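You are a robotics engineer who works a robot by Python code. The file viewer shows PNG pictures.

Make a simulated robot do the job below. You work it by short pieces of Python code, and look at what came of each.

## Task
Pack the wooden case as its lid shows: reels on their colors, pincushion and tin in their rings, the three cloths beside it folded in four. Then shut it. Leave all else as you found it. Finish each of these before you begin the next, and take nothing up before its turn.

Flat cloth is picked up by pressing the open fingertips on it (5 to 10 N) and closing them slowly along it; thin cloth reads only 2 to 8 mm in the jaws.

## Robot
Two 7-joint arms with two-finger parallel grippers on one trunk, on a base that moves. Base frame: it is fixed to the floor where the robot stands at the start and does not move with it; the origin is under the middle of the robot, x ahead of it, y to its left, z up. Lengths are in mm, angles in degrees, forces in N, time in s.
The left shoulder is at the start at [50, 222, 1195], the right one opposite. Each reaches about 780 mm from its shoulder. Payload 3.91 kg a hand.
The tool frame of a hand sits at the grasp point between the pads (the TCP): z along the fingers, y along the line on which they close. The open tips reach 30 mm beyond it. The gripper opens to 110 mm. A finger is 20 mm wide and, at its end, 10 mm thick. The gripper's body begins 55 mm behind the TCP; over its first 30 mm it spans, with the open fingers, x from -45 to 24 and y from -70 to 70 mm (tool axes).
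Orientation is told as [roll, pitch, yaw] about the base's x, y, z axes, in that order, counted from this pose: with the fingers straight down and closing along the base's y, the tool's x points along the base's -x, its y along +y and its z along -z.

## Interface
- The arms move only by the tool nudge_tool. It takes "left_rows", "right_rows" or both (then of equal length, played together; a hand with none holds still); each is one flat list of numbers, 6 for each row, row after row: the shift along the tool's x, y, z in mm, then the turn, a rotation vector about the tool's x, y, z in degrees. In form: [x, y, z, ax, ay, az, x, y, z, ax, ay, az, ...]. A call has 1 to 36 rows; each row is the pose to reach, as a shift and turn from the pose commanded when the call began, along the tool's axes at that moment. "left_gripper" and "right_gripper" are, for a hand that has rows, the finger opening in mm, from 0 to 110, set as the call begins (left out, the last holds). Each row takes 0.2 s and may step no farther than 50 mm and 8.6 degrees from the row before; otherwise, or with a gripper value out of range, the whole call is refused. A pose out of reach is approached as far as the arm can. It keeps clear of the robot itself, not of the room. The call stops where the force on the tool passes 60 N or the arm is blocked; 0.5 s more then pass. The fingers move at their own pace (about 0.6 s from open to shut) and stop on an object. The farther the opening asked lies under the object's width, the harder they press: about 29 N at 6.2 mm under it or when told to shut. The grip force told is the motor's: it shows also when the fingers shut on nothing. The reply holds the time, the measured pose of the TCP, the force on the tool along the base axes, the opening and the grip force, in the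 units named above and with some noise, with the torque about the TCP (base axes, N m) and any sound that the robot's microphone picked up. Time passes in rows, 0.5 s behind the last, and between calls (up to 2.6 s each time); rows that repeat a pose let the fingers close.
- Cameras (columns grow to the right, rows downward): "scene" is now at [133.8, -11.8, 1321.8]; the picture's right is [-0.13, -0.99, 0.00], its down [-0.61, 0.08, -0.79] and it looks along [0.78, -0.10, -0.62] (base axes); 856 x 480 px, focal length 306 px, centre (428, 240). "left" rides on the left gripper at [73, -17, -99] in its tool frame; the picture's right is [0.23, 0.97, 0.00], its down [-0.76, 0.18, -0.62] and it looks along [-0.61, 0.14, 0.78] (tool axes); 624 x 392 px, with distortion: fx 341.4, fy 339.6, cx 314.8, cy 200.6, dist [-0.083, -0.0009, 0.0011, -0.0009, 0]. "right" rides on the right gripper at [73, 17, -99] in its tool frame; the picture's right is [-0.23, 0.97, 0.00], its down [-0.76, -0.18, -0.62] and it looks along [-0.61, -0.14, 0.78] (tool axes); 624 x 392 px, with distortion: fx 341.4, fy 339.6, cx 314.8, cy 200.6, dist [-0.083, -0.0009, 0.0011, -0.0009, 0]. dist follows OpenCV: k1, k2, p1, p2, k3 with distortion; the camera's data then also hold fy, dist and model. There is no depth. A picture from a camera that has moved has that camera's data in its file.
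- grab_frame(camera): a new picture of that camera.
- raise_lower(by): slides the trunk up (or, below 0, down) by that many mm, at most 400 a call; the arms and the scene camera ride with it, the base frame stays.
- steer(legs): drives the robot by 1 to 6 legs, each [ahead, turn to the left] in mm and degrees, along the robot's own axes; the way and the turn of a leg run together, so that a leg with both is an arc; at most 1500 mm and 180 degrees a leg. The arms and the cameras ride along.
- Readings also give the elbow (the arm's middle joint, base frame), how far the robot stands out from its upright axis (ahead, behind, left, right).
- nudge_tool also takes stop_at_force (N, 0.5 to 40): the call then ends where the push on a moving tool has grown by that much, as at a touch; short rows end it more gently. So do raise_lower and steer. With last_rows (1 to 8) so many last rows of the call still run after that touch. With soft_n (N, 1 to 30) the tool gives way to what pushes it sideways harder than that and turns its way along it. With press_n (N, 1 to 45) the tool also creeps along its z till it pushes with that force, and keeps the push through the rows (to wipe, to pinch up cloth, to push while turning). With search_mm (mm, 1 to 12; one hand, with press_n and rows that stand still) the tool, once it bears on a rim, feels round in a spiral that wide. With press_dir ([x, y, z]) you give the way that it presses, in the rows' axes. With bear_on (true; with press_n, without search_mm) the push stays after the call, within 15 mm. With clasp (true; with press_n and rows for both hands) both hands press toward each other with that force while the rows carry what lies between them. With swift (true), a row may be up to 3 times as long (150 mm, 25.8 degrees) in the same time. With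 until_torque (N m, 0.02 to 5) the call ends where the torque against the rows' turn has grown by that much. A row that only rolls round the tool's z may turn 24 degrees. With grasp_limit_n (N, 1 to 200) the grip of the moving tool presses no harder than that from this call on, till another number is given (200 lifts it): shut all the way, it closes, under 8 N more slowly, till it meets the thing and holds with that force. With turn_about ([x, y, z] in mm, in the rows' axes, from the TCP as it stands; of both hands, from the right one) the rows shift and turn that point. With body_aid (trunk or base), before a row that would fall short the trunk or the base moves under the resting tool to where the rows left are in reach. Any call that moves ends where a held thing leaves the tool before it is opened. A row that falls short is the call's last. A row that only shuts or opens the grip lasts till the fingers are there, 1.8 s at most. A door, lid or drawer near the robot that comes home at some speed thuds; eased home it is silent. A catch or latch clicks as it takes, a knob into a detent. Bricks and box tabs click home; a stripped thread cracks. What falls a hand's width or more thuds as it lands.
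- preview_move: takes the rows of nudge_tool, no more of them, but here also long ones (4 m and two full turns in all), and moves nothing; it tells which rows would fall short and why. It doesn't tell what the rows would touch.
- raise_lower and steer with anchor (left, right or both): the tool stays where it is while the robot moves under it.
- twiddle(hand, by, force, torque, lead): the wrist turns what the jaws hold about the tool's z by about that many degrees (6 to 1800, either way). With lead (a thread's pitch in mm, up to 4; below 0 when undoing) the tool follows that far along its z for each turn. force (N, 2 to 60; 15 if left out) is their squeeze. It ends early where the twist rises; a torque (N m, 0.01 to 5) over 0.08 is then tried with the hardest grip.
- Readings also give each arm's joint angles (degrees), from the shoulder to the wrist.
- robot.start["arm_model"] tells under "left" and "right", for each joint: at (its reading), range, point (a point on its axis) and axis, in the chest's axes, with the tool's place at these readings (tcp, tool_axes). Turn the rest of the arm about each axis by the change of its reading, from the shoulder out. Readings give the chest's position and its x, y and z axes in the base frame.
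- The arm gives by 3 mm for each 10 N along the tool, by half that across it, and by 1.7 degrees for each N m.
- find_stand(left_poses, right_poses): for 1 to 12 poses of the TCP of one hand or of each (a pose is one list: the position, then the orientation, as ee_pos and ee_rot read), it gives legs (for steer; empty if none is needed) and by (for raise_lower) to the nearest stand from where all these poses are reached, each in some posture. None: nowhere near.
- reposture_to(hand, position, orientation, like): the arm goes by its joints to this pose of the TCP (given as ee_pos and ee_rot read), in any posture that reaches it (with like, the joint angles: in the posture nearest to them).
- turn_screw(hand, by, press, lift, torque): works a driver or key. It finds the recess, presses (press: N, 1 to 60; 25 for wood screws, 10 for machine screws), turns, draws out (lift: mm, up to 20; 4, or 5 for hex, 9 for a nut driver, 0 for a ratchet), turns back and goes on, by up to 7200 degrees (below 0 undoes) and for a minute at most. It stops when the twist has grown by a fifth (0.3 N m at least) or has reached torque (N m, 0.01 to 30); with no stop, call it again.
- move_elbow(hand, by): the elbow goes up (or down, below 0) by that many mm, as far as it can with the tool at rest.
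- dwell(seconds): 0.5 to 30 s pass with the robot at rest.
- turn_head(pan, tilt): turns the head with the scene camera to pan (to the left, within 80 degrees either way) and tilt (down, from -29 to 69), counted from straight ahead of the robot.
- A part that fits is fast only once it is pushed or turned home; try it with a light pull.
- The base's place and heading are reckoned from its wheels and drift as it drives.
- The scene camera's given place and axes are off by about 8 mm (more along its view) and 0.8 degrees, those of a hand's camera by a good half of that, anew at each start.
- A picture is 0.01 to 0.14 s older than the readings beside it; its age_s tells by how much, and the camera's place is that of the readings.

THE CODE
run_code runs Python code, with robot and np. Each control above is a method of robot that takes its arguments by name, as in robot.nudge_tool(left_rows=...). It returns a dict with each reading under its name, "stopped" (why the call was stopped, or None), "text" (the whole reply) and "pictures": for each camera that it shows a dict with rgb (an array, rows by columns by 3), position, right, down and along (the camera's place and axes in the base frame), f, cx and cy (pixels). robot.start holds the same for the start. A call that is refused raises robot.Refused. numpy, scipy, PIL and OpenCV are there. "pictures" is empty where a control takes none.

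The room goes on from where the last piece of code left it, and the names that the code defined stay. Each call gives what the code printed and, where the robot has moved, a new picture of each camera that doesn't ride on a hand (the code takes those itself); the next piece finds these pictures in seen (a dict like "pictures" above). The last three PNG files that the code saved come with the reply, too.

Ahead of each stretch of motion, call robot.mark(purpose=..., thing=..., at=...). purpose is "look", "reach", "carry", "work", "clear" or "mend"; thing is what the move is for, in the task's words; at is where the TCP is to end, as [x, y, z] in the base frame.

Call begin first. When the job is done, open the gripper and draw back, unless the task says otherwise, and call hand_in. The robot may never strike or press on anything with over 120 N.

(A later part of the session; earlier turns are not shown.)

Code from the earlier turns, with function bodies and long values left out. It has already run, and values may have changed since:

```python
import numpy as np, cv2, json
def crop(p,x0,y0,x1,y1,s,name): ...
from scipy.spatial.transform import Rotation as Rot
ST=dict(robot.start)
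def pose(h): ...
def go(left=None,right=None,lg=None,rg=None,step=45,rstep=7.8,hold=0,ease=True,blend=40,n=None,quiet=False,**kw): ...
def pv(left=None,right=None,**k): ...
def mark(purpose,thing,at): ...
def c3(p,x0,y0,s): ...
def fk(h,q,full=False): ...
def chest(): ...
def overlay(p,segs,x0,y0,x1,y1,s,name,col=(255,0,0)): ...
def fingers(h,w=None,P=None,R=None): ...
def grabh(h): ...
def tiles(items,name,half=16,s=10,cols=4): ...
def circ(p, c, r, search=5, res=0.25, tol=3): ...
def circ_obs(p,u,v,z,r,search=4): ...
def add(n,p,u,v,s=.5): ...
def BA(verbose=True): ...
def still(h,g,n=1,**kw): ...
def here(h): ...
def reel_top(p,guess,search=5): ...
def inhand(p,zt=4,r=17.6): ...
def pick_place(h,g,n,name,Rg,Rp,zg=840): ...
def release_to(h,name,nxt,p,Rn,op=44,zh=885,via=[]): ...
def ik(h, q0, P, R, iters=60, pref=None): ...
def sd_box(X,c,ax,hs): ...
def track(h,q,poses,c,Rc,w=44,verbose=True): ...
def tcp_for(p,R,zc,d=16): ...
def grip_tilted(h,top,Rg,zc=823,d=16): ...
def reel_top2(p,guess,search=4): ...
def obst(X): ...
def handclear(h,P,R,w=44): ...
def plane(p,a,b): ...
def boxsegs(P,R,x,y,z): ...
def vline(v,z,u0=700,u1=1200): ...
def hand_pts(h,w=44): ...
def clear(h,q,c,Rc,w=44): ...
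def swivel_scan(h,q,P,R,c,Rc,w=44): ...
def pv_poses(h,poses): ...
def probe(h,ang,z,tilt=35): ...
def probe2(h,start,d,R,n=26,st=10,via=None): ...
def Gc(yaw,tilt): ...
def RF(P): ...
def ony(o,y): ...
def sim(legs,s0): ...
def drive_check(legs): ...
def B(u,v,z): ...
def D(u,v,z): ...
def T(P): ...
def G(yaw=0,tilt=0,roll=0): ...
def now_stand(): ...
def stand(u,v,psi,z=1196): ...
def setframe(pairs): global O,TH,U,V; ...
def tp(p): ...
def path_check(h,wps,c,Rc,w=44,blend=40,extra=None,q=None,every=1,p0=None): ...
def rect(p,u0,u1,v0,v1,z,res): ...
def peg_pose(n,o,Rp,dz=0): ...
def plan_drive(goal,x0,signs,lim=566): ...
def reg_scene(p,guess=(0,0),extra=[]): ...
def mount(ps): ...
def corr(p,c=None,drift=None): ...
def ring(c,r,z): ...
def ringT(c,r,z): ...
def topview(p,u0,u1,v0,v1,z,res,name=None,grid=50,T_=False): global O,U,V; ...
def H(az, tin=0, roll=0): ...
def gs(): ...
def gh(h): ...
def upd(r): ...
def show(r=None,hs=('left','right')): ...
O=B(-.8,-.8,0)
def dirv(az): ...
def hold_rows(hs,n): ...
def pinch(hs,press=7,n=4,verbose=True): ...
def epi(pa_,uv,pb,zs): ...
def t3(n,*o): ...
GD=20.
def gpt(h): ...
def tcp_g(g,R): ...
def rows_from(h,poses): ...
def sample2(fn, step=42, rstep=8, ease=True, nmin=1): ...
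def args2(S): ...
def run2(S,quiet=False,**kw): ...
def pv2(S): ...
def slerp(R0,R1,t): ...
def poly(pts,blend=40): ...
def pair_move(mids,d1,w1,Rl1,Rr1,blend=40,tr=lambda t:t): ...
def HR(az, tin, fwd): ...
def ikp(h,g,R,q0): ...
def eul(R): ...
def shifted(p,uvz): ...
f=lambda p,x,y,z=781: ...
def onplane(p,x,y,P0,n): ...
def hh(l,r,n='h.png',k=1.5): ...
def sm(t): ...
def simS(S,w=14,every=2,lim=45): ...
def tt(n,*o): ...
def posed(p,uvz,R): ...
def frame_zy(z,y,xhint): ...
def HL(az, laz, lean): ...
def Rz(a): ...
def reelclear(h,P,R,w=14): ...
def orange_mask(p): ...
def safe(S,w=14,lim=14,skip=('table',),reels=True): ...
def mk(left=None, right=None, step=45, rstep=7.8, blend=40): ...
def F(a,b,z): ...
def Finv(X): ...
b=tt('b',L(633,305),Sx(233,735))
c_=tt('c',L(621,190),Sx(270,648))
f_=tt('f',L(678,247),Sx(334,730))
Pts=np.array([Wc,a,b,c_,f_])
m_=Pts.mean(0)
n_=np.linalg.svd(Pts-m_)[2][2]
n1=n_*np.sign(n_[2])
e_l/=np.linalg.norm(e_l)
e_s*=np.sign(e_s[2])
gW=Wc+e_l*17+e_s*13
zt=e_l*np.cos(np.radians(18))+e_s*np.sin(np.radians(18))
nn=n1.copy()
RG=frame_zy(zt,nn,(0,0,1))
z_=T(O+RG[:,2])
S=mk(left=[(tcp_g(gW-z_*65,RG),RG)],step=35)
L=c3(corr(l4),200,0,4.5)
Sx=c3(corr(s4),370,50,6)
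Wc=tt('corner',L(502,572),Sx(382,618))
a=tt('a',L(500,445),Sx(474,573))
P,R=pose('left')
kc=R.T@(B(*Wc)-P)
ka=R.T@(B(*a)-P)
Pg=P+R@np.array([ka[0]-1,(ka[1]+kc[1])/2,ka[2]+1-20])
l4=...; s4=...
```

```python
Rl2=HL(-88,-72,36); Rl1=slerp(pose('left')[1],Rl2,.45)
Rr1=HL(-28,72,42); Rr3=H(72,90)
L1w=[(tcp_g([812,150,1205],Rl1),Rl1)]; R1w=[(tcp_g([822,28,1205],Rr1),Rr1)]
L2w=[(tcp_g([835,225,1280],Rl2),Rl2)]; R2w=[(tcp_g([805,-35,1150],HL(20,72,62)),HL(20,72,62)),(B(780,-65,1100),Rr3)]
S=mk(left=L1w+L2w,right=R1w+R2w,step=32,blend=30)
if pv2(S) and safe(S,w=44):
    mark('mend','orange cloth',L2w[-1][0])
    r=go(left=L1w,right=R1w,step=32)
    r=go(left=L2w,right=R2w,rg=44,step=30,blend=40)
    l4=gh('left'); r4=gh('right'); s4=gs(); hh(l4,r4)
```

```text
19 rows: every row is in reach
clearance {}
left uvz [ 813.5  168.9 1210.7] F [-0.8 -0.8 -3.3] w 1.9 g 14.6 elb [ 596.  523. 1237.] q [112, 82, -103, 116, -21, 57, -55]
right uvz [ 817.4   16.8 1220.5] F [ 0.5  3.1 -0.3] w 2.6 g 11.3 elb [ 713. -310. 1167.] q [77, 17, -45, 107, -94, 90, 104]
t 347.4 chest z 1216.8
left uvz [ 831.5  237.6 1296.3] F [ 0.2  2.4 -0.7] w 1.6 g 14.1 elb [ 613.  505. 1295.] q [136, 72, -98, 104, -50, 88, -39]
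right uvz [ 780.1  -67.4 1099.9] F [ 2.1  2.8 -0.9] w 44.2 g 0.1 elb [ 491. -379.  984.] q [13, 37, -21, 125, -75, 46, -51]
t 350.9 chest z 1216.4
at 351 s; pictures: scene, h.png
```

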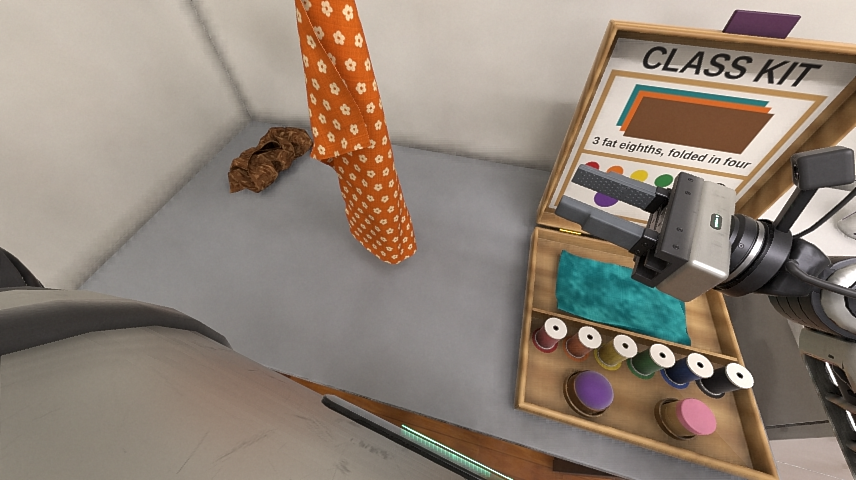

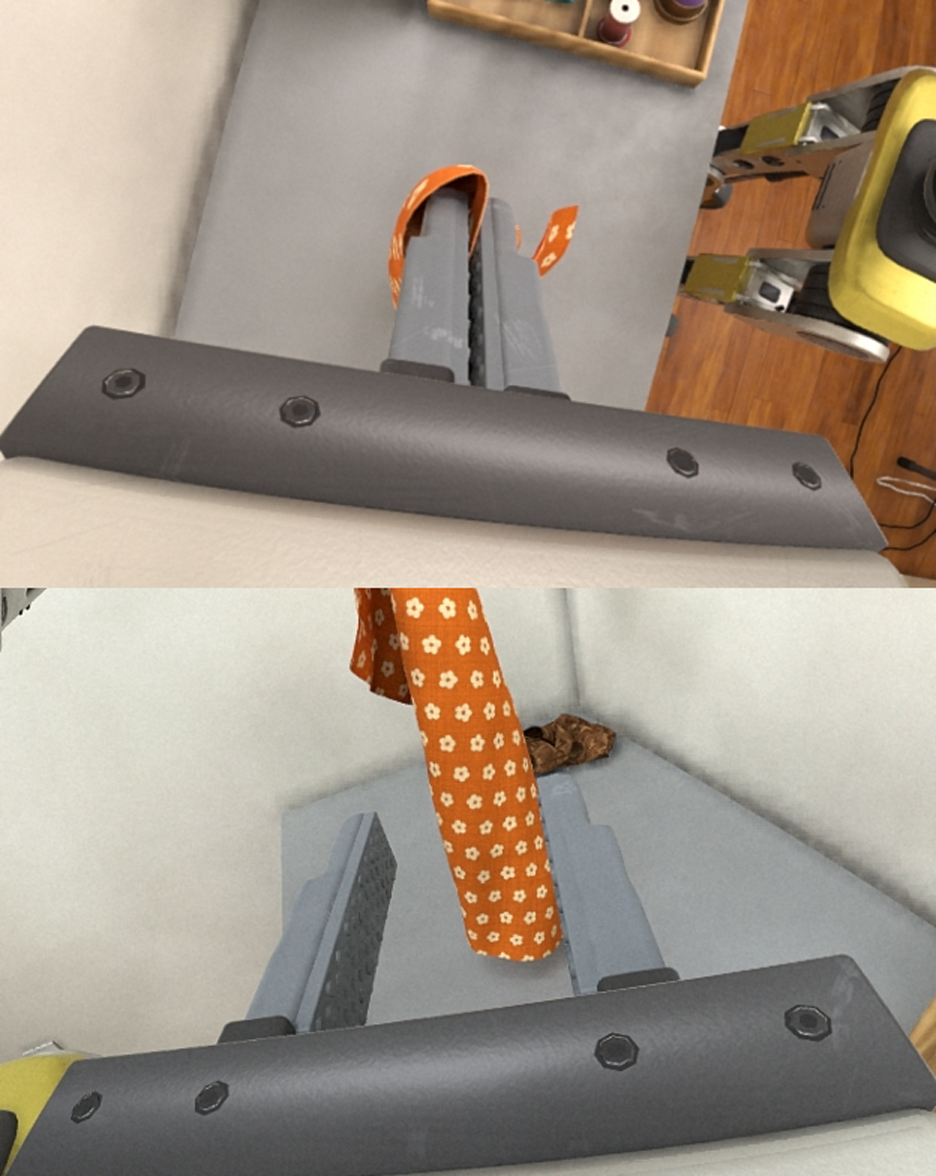

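```python
l4=gh('left'); r4=gh('right'); s4=gs()
crop(s4,280,0,440,280,4.5,'s.png'); crop(r4,190,0,400,130,6,'r.png'); crop(l4,240,90,420,230,6,'l.png')
```

```text
at 354 s; pictures: s.png, r.png, l.png
```

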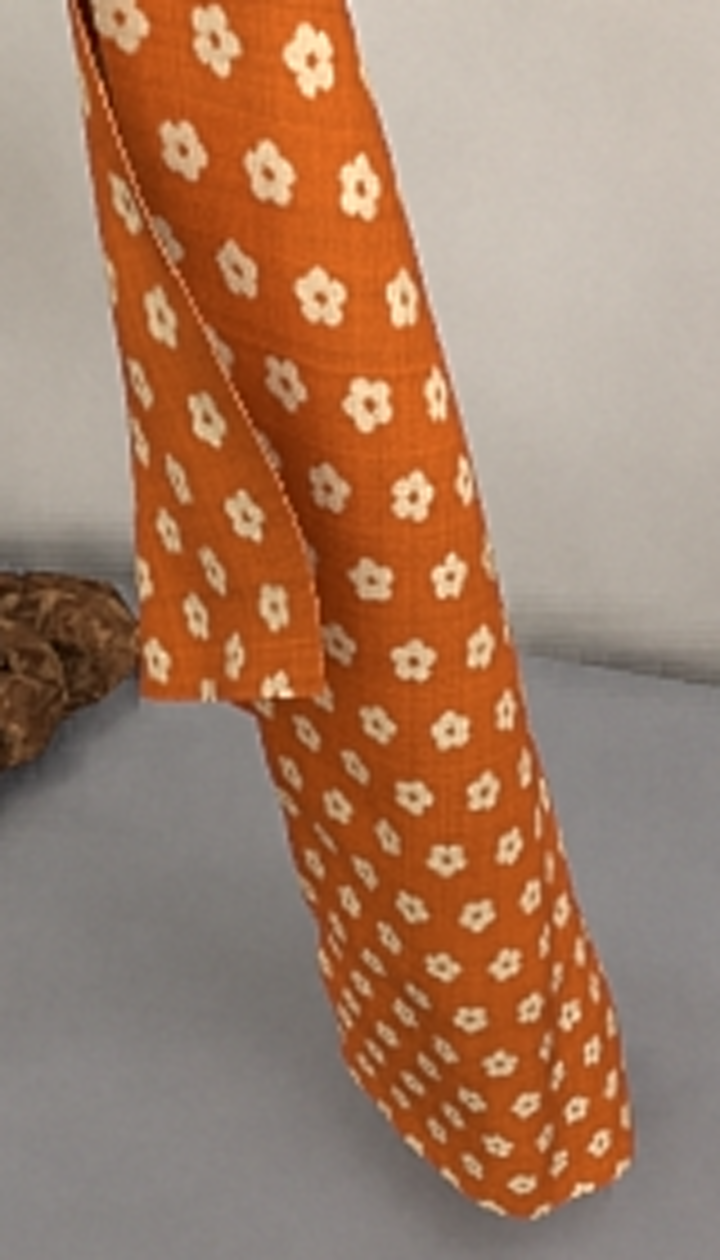

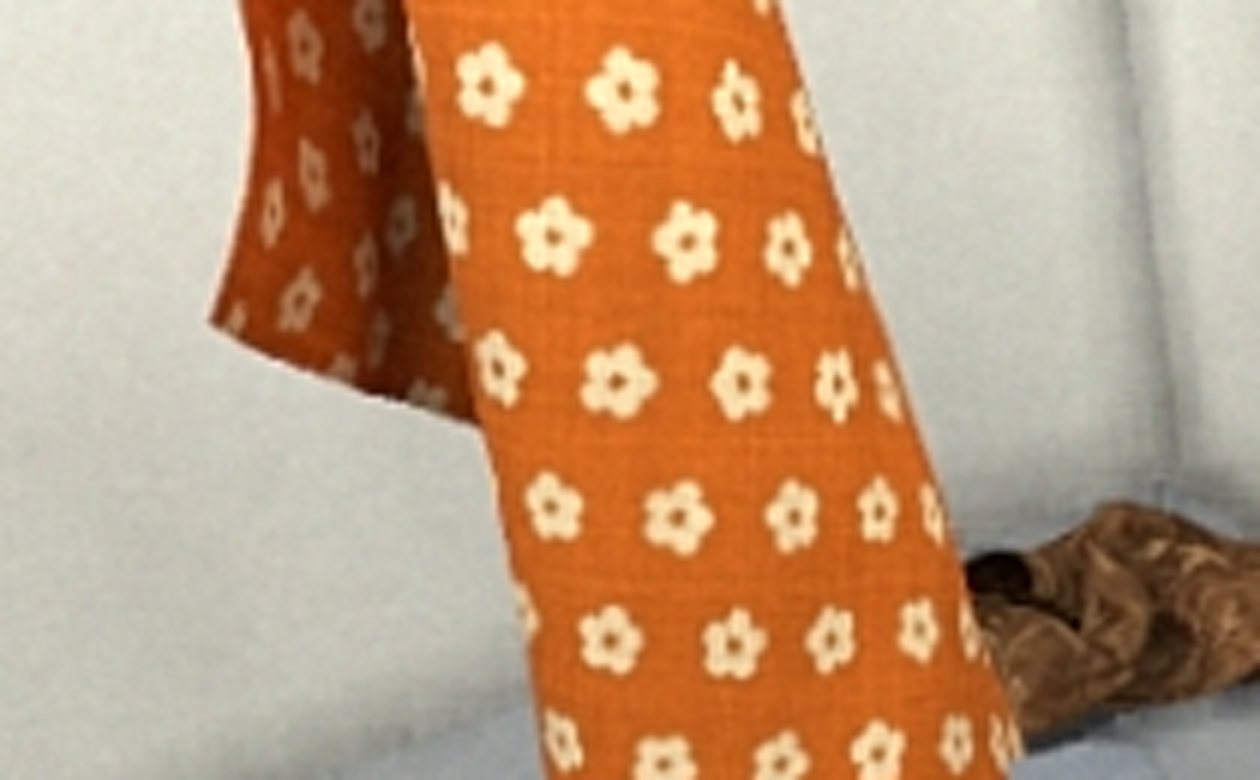

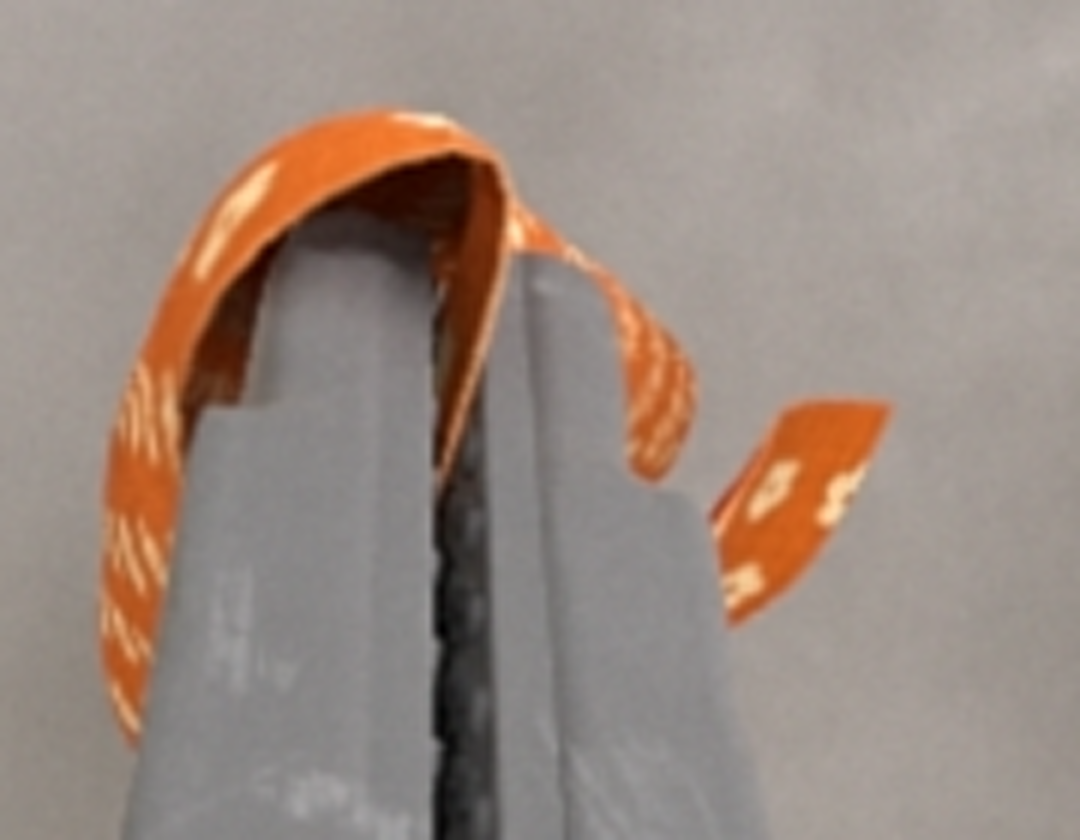

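```python
Rr_=c3(corr(r4),190,0,6); L=c3(corr(l4),240,90,6); Sx=c3(corr(s4),280,0,4.5)
Wc=tt('corner',Rr_(208,322),Sx(325,697),L(893,403))
a=tt('a',Rr_(272,213),Sx(273,607),L(770,488)); b=tt('b',Rr_(236,318),Sx(277,686),L(838,495)); c_=tt('c',Rr_(298,300),Sx(234,655),L(740,585)); d_=tt('d',Rr_(268,70),Sx(245,515)); e_=tt('e',Rr_(313,175),Sx(213,568))
print(gpt('left'),np.linalg.norm(Wc-gpt('left')))
Pts=np.array([Wc,a,b,c_]); m_=Pts.mean(0); n_=np.linalg.svd(Pts-m_)[2][2]; print(n_.round(2),((Pts-m_)@n_).round(1))
```

```text
corner [ 774.5  192.1 1104.1] [1.0, 0.9, 0.9]
a [ 791.   210.8 1114.2] [0.7, 0.5, 0.6]
b [ 779.   207.8 1100.4] [0.7, 0.8, 0.5]
c [ 790.4  225.6 1097.1] [0.2, 0.2, 0.3]
d [ 797.4  215.5 1134.6] [0.7, 0.7]
e [ 800.4  230.9 1115.2] [0.3, 0.3]
[ 835.   226.2 1280.2] 189.35440778815834
[ 0.8 -0.5 -0.5] [ 0.8 -0.2 -1.3  0.7]
at 354 s; pictures: none, as the robot has not moved
```

```python
n1=n_*np.sign(n_[2]); e_l=b-Wc+(c_-Wc)*0; e_l=np.array([.27,.94,-.2]); e_l-=n1*(e_l@n1); e_l/=np.linalg.norm(e_l); e_s=np.cross(n1,e_l); e_s*=np.sign(e_s[2]); print(n1.round(2),e_l.round(2),e_s.round(2))
gW=Wc+e_l*15+e_s*14
c,Rc=chest()
for ang,k in((28,.7),(20,.4)):
    zt=e_l*np.cos(np.radians(ang))+e_s*np.sin(np.radians(ang)); zt=Rot.from_euler('z',6,degrees=True).apply(zt); nn=n1.copy(); nn[2]*=k
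    RG=frame_zy(zt,nn,(0,0,1)); z_=T(O+RG[:,2]); print(gW.round(),z_.round(2))
    print(ikp('right',gW,RG,np.array(ST['right_joint angles'])))
    r=pv(right=[(tcp_g(gW-z_*65,RG),RG),(tcp_g(gW,RG),RG)])
    if 'every row' in r['text']: break
S=mk(right=[(tcp_g(gW-z_*65,RG),RG)],step=35)
if 'every row' in r['text'] and pv2(S) and safe(S,w=44):
    mark('reach','orange cloth',tcp_g(gW,RG)); r=run2(S,right_gripper=32.)
    r4=gh('right'); l4=gh('left'); s4=gs(); crop(r4,190,0,430,240,4.5,'r.png'); crop(s4,300,70,460,230,6,'s.png')
```

```text
[-0.8  0.5  0.5] [ 0.4  0.9 -0.3] [0.5 0.  0.8]
[ 788.  206. 1112.] [0.5 0.8 0.2]
(array([   7.8,   -9.6,  -49.6,  112.5, -145.3,   30. ,   -8.2]), np.float64(5.3579247462703035e-05), array([ 501.2, -141.3,  930. ]), {})
every row is in reach
8 rows: every row is in reach
clearance {}
right uvz [ 745.1  133.4 1098.2] F [ 0.9  1.5 -1.7] w 32.3 g 0.1 elb [ 668. -316. 1065.] q [58, 21, -96, 125, -44, -38, -64]
t 358.1 chest z 1217.3
at 358 s; pictures: scene, r.png, s.png
```

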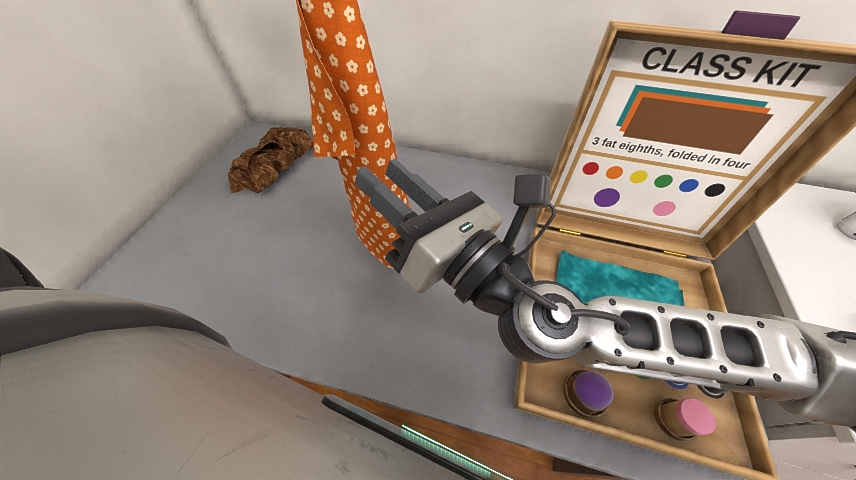

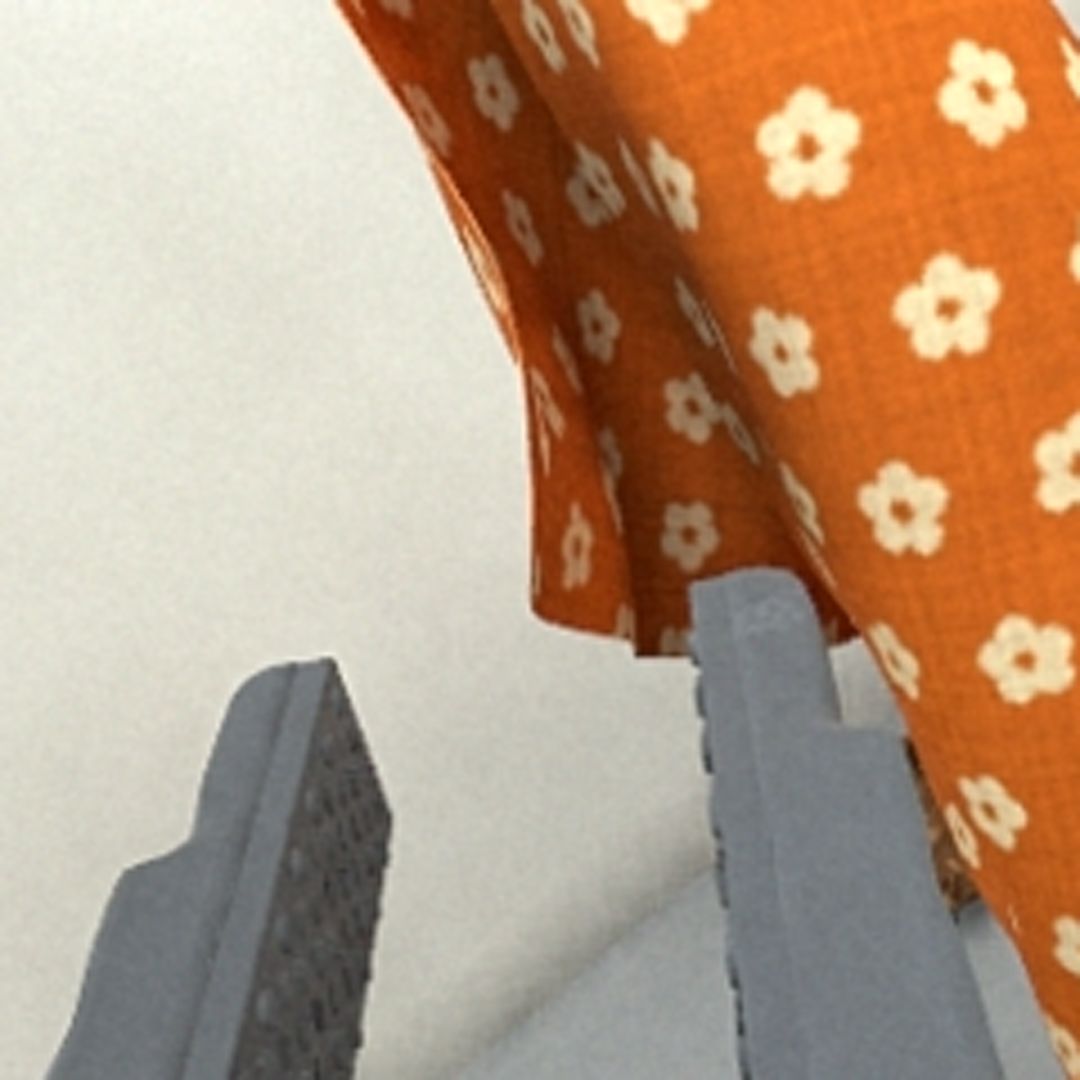

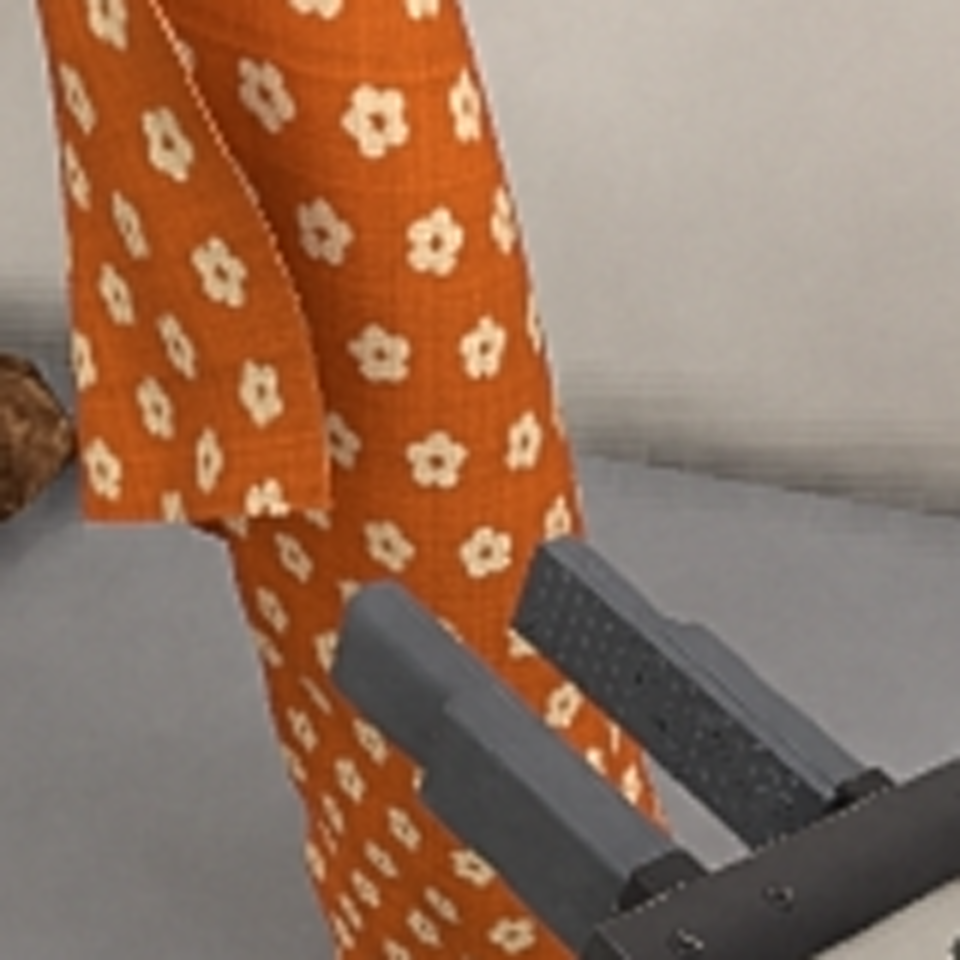

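```python
Rr_=c3(corr(r4),190,0,4.5); Sx=c3(corr(s4),300,70,6)
Wc=tt('corner',Rr_(533,612),Sx(328,512)); a=tt('a',Rr_(545,410),Sx(260,393))
P,R=pose('right'); kc=R.T@(B(*Wc)-P); ka=R.T@(B(*a)-P); kg=R.T@(B(*gW)-P); print(kc.round(1),ka.round(1),kg.round(1))
Pg=P+R@np.array([kc[0]+5,kc[1],kc[2]+1])
if np.linalg.norm(kc-[-5,0,65])<15:
    r=go(right=[(Pg,R)],step=26,quiet=True); r3=gh('right')
    r=upd(robot.nudge_tool(right_rows=[0.]*12,right_gripper=0.,grasp_limit_n=15)); show(r)
    r4=gh('right'); hh(r3,r4); s4=gs(); crop(s4,300,70,460,230,6,'s.png')
```

```text
corner [ 773.5  188.7 1103.4] [1.1, 1.1]
a [ 791.8  206.8 1116. ] [1.7, 1.7]
[-5.3 -2.  62.1] [ 5.1  1.  88.6] [ 0.6 -0.4 85.1]
left uvz [ 831.5  237.3 1296.2] F [ 0.6  2.  -0.4] w 1.6 g 14.6 elb [ 613.  506. 1296.] q [136, 72, -98, 104, -50, 87, -39]
right uvz [ 775.   188.3 1108.3] F [ 1.6  1.6 -1.5] w 1.6 g 14.3 elb [ 693. -261. 1071.] q [61, 10, -94, 113, -40, -37, -64]
t 361.2 chest z 1217.3
at 361 s; pictures: scene, h.png, s.png
```

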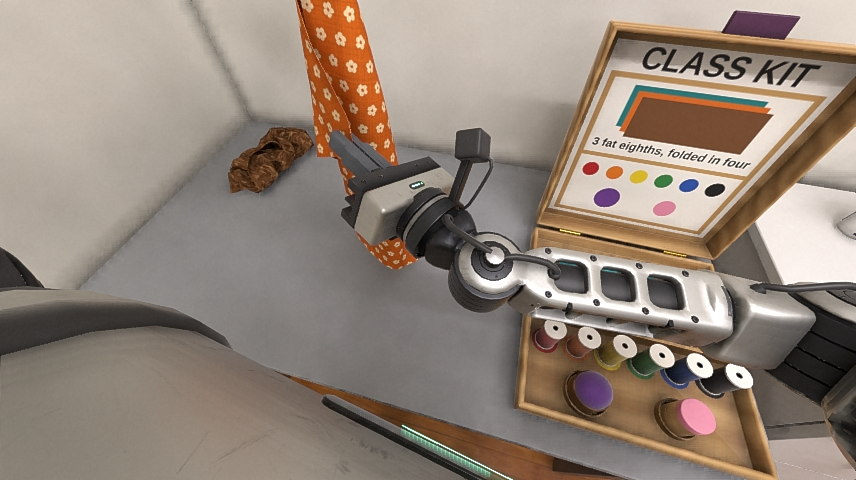

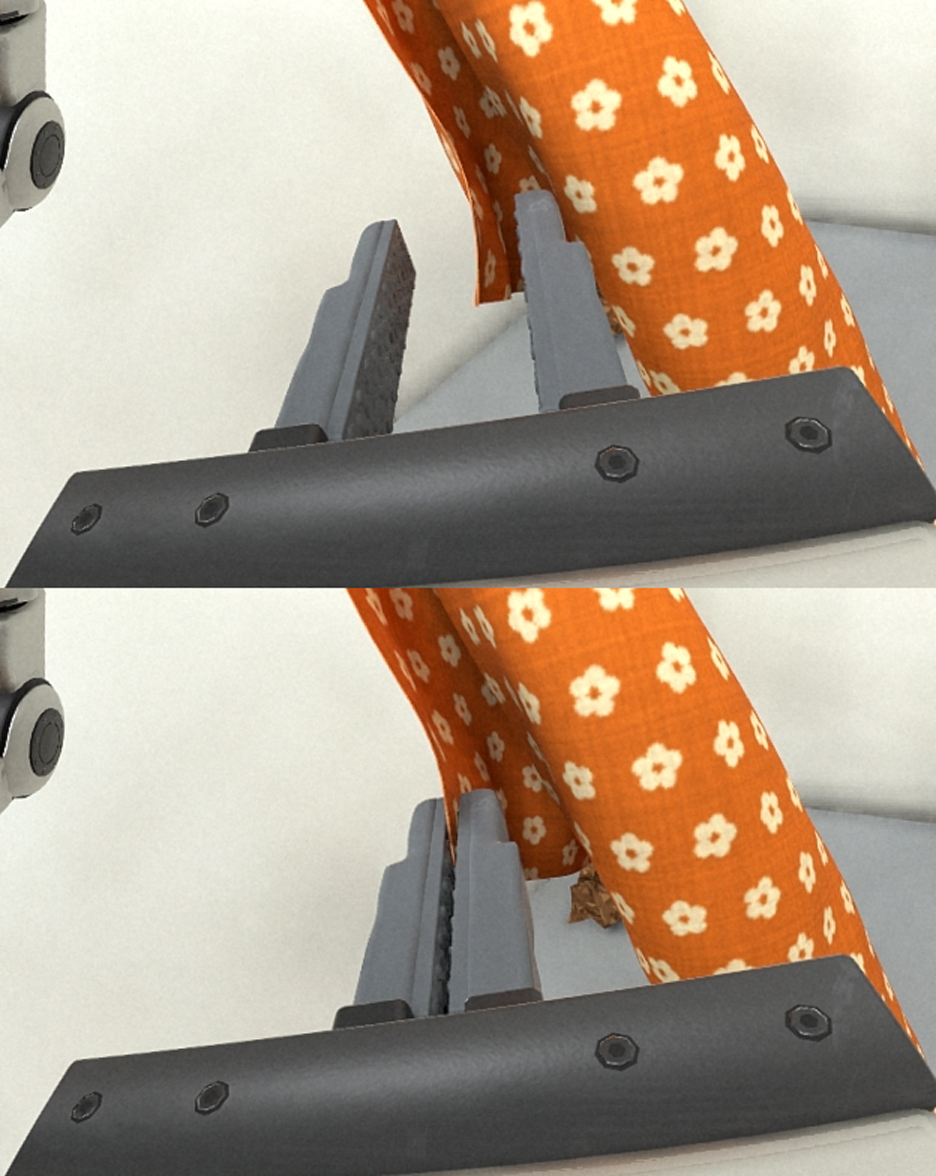

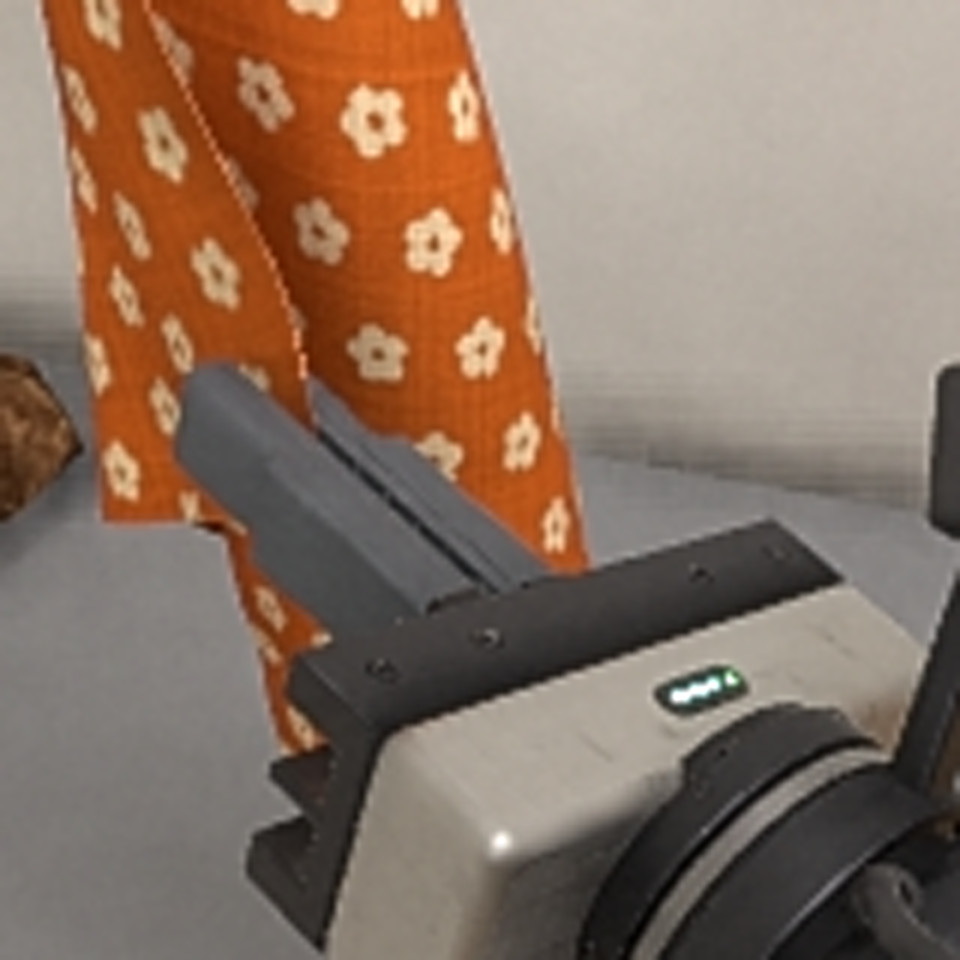

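```python
print(np.linalg.norm(gpt('left')-gpt('right')))
Rl1=HL(-80,-75,45)
for Rr1 in(HL(112,5,33),HL(112,30,33),HL(105,50,33)):
    gl1=np.array([825,228,1225.]); gr1=np.array([808,42,1268.])
    fn=pair_move([(gl1+gr1)/2],gl1-gr1,np.linalg.norm(gl1-gr1),Rl1,Rr1)
    S=sample2(fn,step=26,rstep=6.5)
    if pv2(S): break
simS(S,every=3); ok=safe(S)
```

```text
177.21429068079993
20 rows: right hand would fall short: row 18, 19, 20 (row 18: the arm would meet the robot's body; short by 9.0 mm and 5.0 degrees; the last pose is in reach with the trunk moved by -50.0 mm; with body_aid the robot looks for a place from which the rows are in reach)
18 rows: every row is in reach
left 0 [832, 239, 1297] [136, 72, -98, 103, -49, 88, -39] 0.0 {}
left 3 [835, 251, 1298] [135, 73, -98, 102, -49, 88, -40] 0.0 {}
left 6 [836, 259, 1292] [135, 75, -98, 102, -48, 87, -40] 0.0 {}
left 9 [834, 262, 1280] [134, 78, -99, 104, -48, 86, -40] 0.0 {}
left 12 [830, 259, 1265] [133, 81, -100, 107, -48, 83, -39] 0.0 {}
left 15 [824, 248, 1246] [131, 83, -101, 112, -49, 78, -38] 0.0 {}
left 17 [821, 242, 1239] [130, 84, -101, 114, -49, 76, -37] 0.0 {}
right 0 [775, 181, 1111] [65, 11, -95, 115, -35, -37, -67] 0.0 {}
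right 3 [776, 140, 1133] [90, 19, -103, 124, -12, -33, -76] 0.0 {}
right 6 [778, 105, 1161] [118, 21, -114, 126, 7, -22, -83] 0.0 {}
right 9 [783, 75, 1195] [147, 16, -127, 124, 19, -3, -85] 0.0 {}
right 12 [788, 53, 1232] [167, 5, -137, 116, 18, 18, -84] 0.0 {}
right 15 [795, 40, 1270] [167, 6, -130, 107, -22, 36, -57] 0.01 {}
right 17 [799, 37, 1285] [167, 6, -127, 103, -28, 43, -56] 0.0 {}
clearance {}
at 361 s; pictures: scene
```

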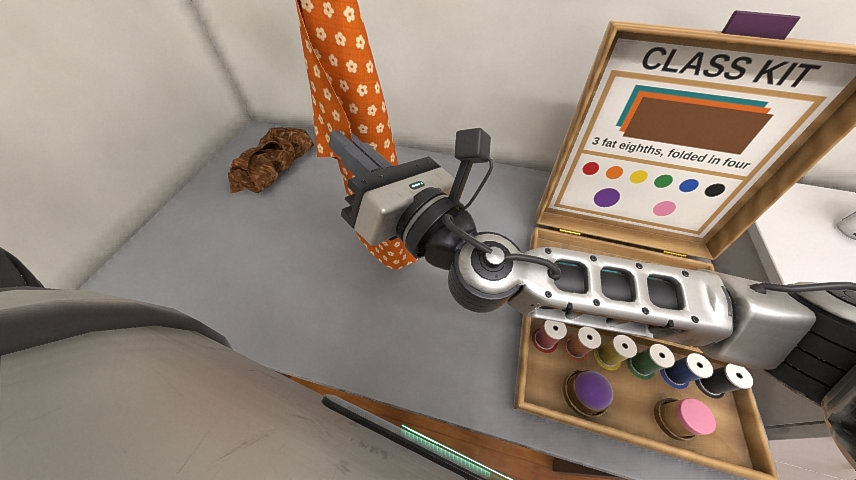

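```python
def two(Ra,Rb,Rc_,k,k0=.4): return slerp(Ra,Rb,k/k0) if k<k0 else slerp(Rb,Rc_,(k-k0)/(1-k0))
Rr0=pose('right')[1]; Rr1=HL(112,35,33); Rrm=H(90,72)
f0=pair_move([(gl1+gr1)/2],gl1-gr1,np.linalg.norm(gl1-gr1),Rl1,Rr1)
def fn(t):
    X=f0(t); P,R=X['right']; g=P+R[:,2]*GD; R2=two(Rr0,Rrm,Rr1,t,.42); X['right']=(g-R2[:,2]*GD,R2); return X
S=sample2(fn,step=26,rstep=7); ok=pv2(S); simS({'right':S['right']},every=2); ok=ok and safe(S)
if ok:
    mark('work','orange cloth',S['right'][-1][0]); r=run2(S)
    l4=gh('left'); r4=gh('right'); s4=gs(); hh(l4,r4)
```

```text
18 rows: every row is in reach
right 0 [775, 180, 1111] [64, 12, -94, 115, -37, -34, -65] 0.0 {}
right 2 [778, 151, 1125] [78, 20, -97, 117, -29, -20, -65] 0.0 {}
right 4 [781, 124, 1142] [91, 25, -100, 116, -24, -3, -65] 0.0 {}
right 6 [786, 100, 1162] [101, 27, -102, 112, -23, 15, -64] 0.0 {}
right 8 [788, 80, 1185] [117, 27, -109, 112, -25, 20, -58] 0.0 {}
right 10 [790, 64, 1209] [132, 25, -115, 112, -27, 25, -54] 0.0 {}
right 12 [792, 51, 1234] [144, 21, -118, 110, -30, 32, -51] 0.0 {}
right 14 [795, 42, 1258] [153, 17, -120, 107, -34, 39, -50] 0.0 {}
right 16 [798, 37, 1280] [159, 12, -121, 104, -37, 45, -50] 0.0 {}
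right 17 [799, 36, 1285] [160, 11, -121, 103, -38, 46, -50] 0.0 {}
clearance {}
left uvz [ 821.2  241.3 1239.1] F [0.8 3.1 0.8] w 1.6 g 14.5 elb [ 579.  527. 1249.] q [129, 84, -99, 114, -49, 76, -36]
right uvz [ 799.2   34.8 1284.8] F [ 2.   1.5 -0.7] w 1.6 g 14.1 elb [ 566. -270. 1479.] q [154, 14, -115, 103, -47, 50, -43]
t 365.2 chest z 1217.8
at 365 s; pictures: scene, h.png
```

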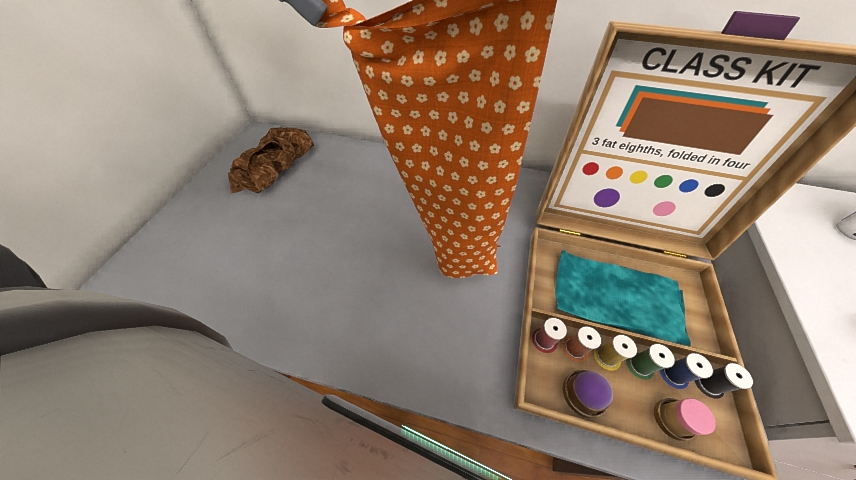

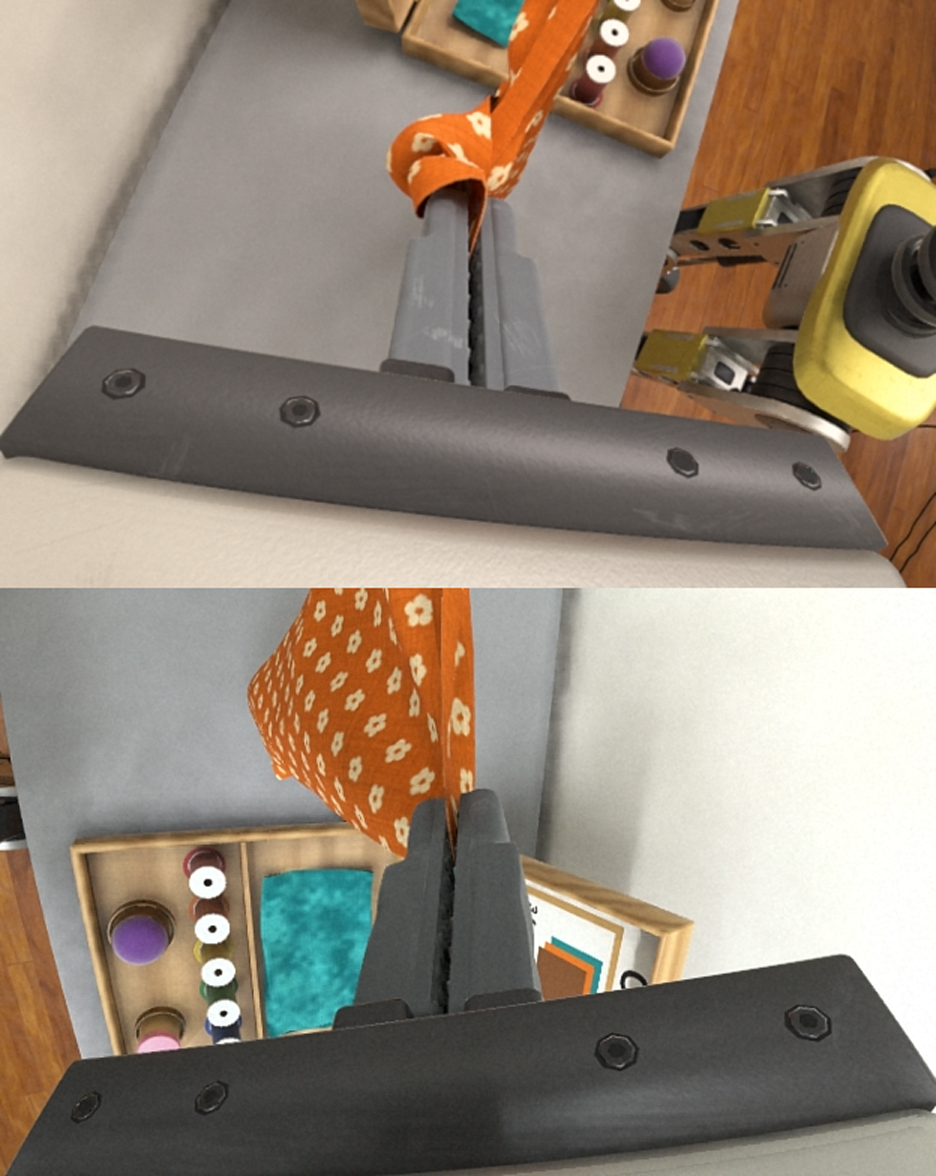

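```python
Rl1=HL(-78,-76,66); Rl3=H(-76,90)
gr1=gpt('right'); g1=np.array([803,172,1128.]); print(np.linalg.norm(g1-gr1))
L1w=[(tcp_g([814,208,1172],slerp(pose('left')[1],Rl1,.5)),slerp(pose('left')[1],Rl1,.5)),(tcp_g(g1,Rl1),Rl1)]
L2w=[(tcp_g([790,235,1125],slerp(Rl1,Rl3,.5)),slerp(Rl1,Rl3,.5)),(B(775,285,1085),Rl3)]
S=mk(left=L1w+L2w,step=28,blend=30)
if pv2(S) and safe(S,w=44):
    mark('mend','orange cloth',L2w[-1][0])
    r=go(left=L1w,step=26,quiet=True)
    r=go(left=L2w,lg=40,step=26)
    l4=gh('left'); r4=gh('right'); s4=gs(); hh(l4,r4)
```

```text
191.78100553582158
10 rows: every row is in reach
clearance {}
left uvz [ 774.8  285.6 1084.9] F [-0.4  4.6  0.7] w 39.7 g 0.1 elb [ 459.  533. 1165.] q [116, 110, -135, 114, -8, 60, -108]
t 370.1 chest z 1217.0
at 370 s; pictures: scene, h.png
```

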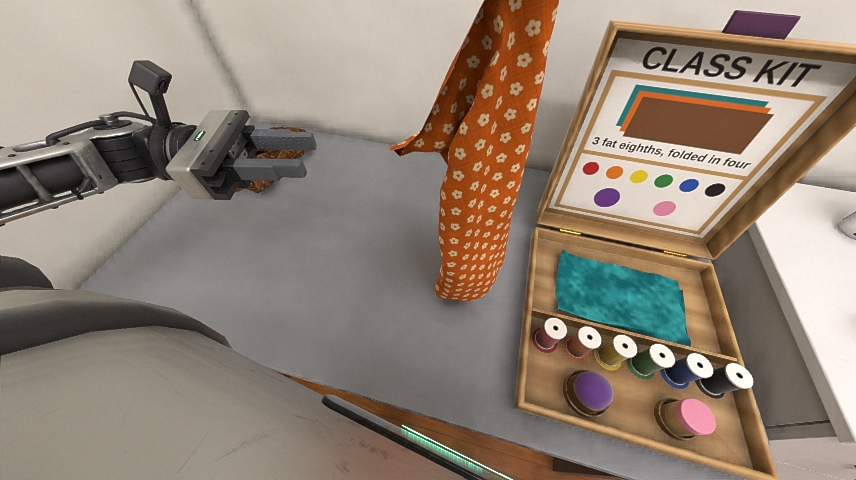

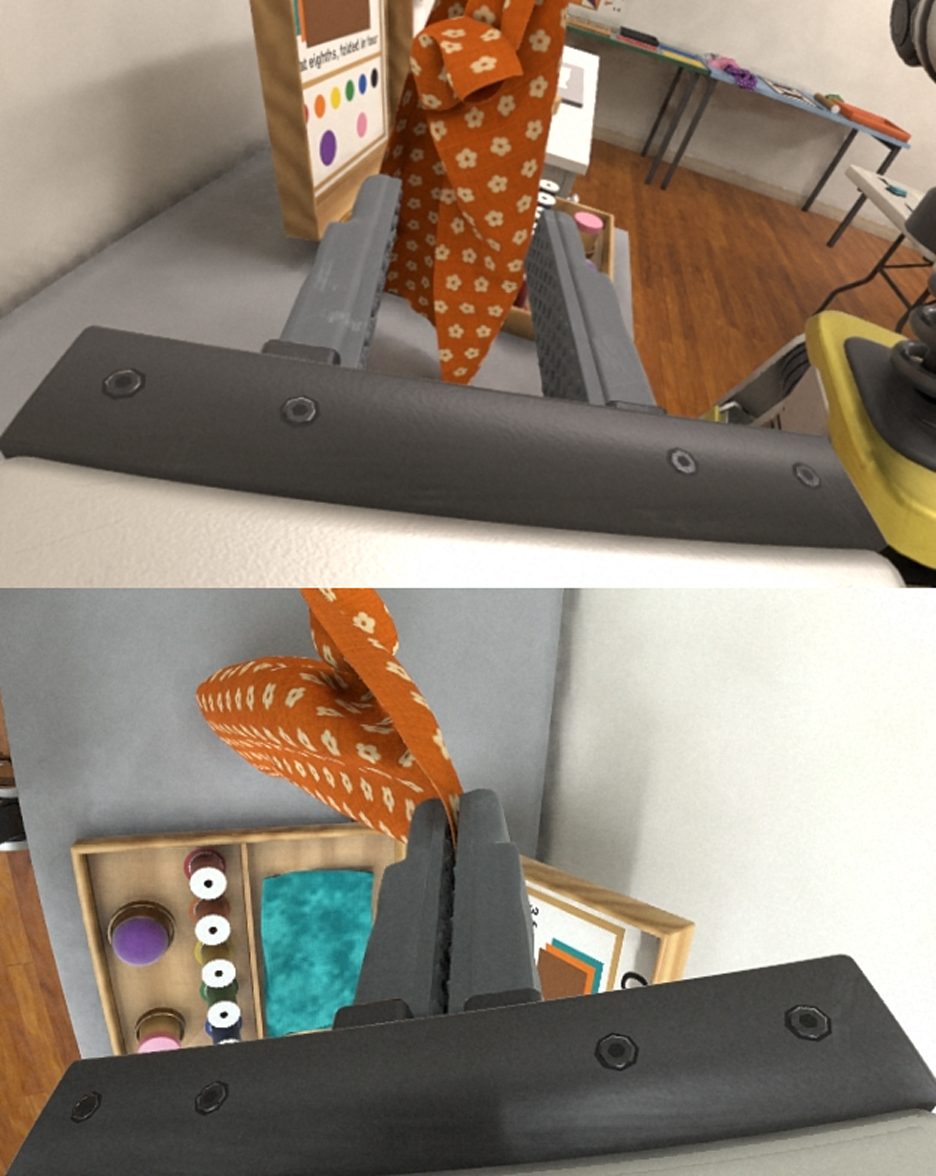

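```python
l4=gh('left'); r4=gh('right'); s4=gs()
crop(s4,370,20,540,200,6,'s.png'); crop(l4,240,0,400,150,7,'l.png'); crop(r4,110,0,340,190,5,'r.png')
```

```text
at 372 s; pictures: s.png, l.png, r.png
```

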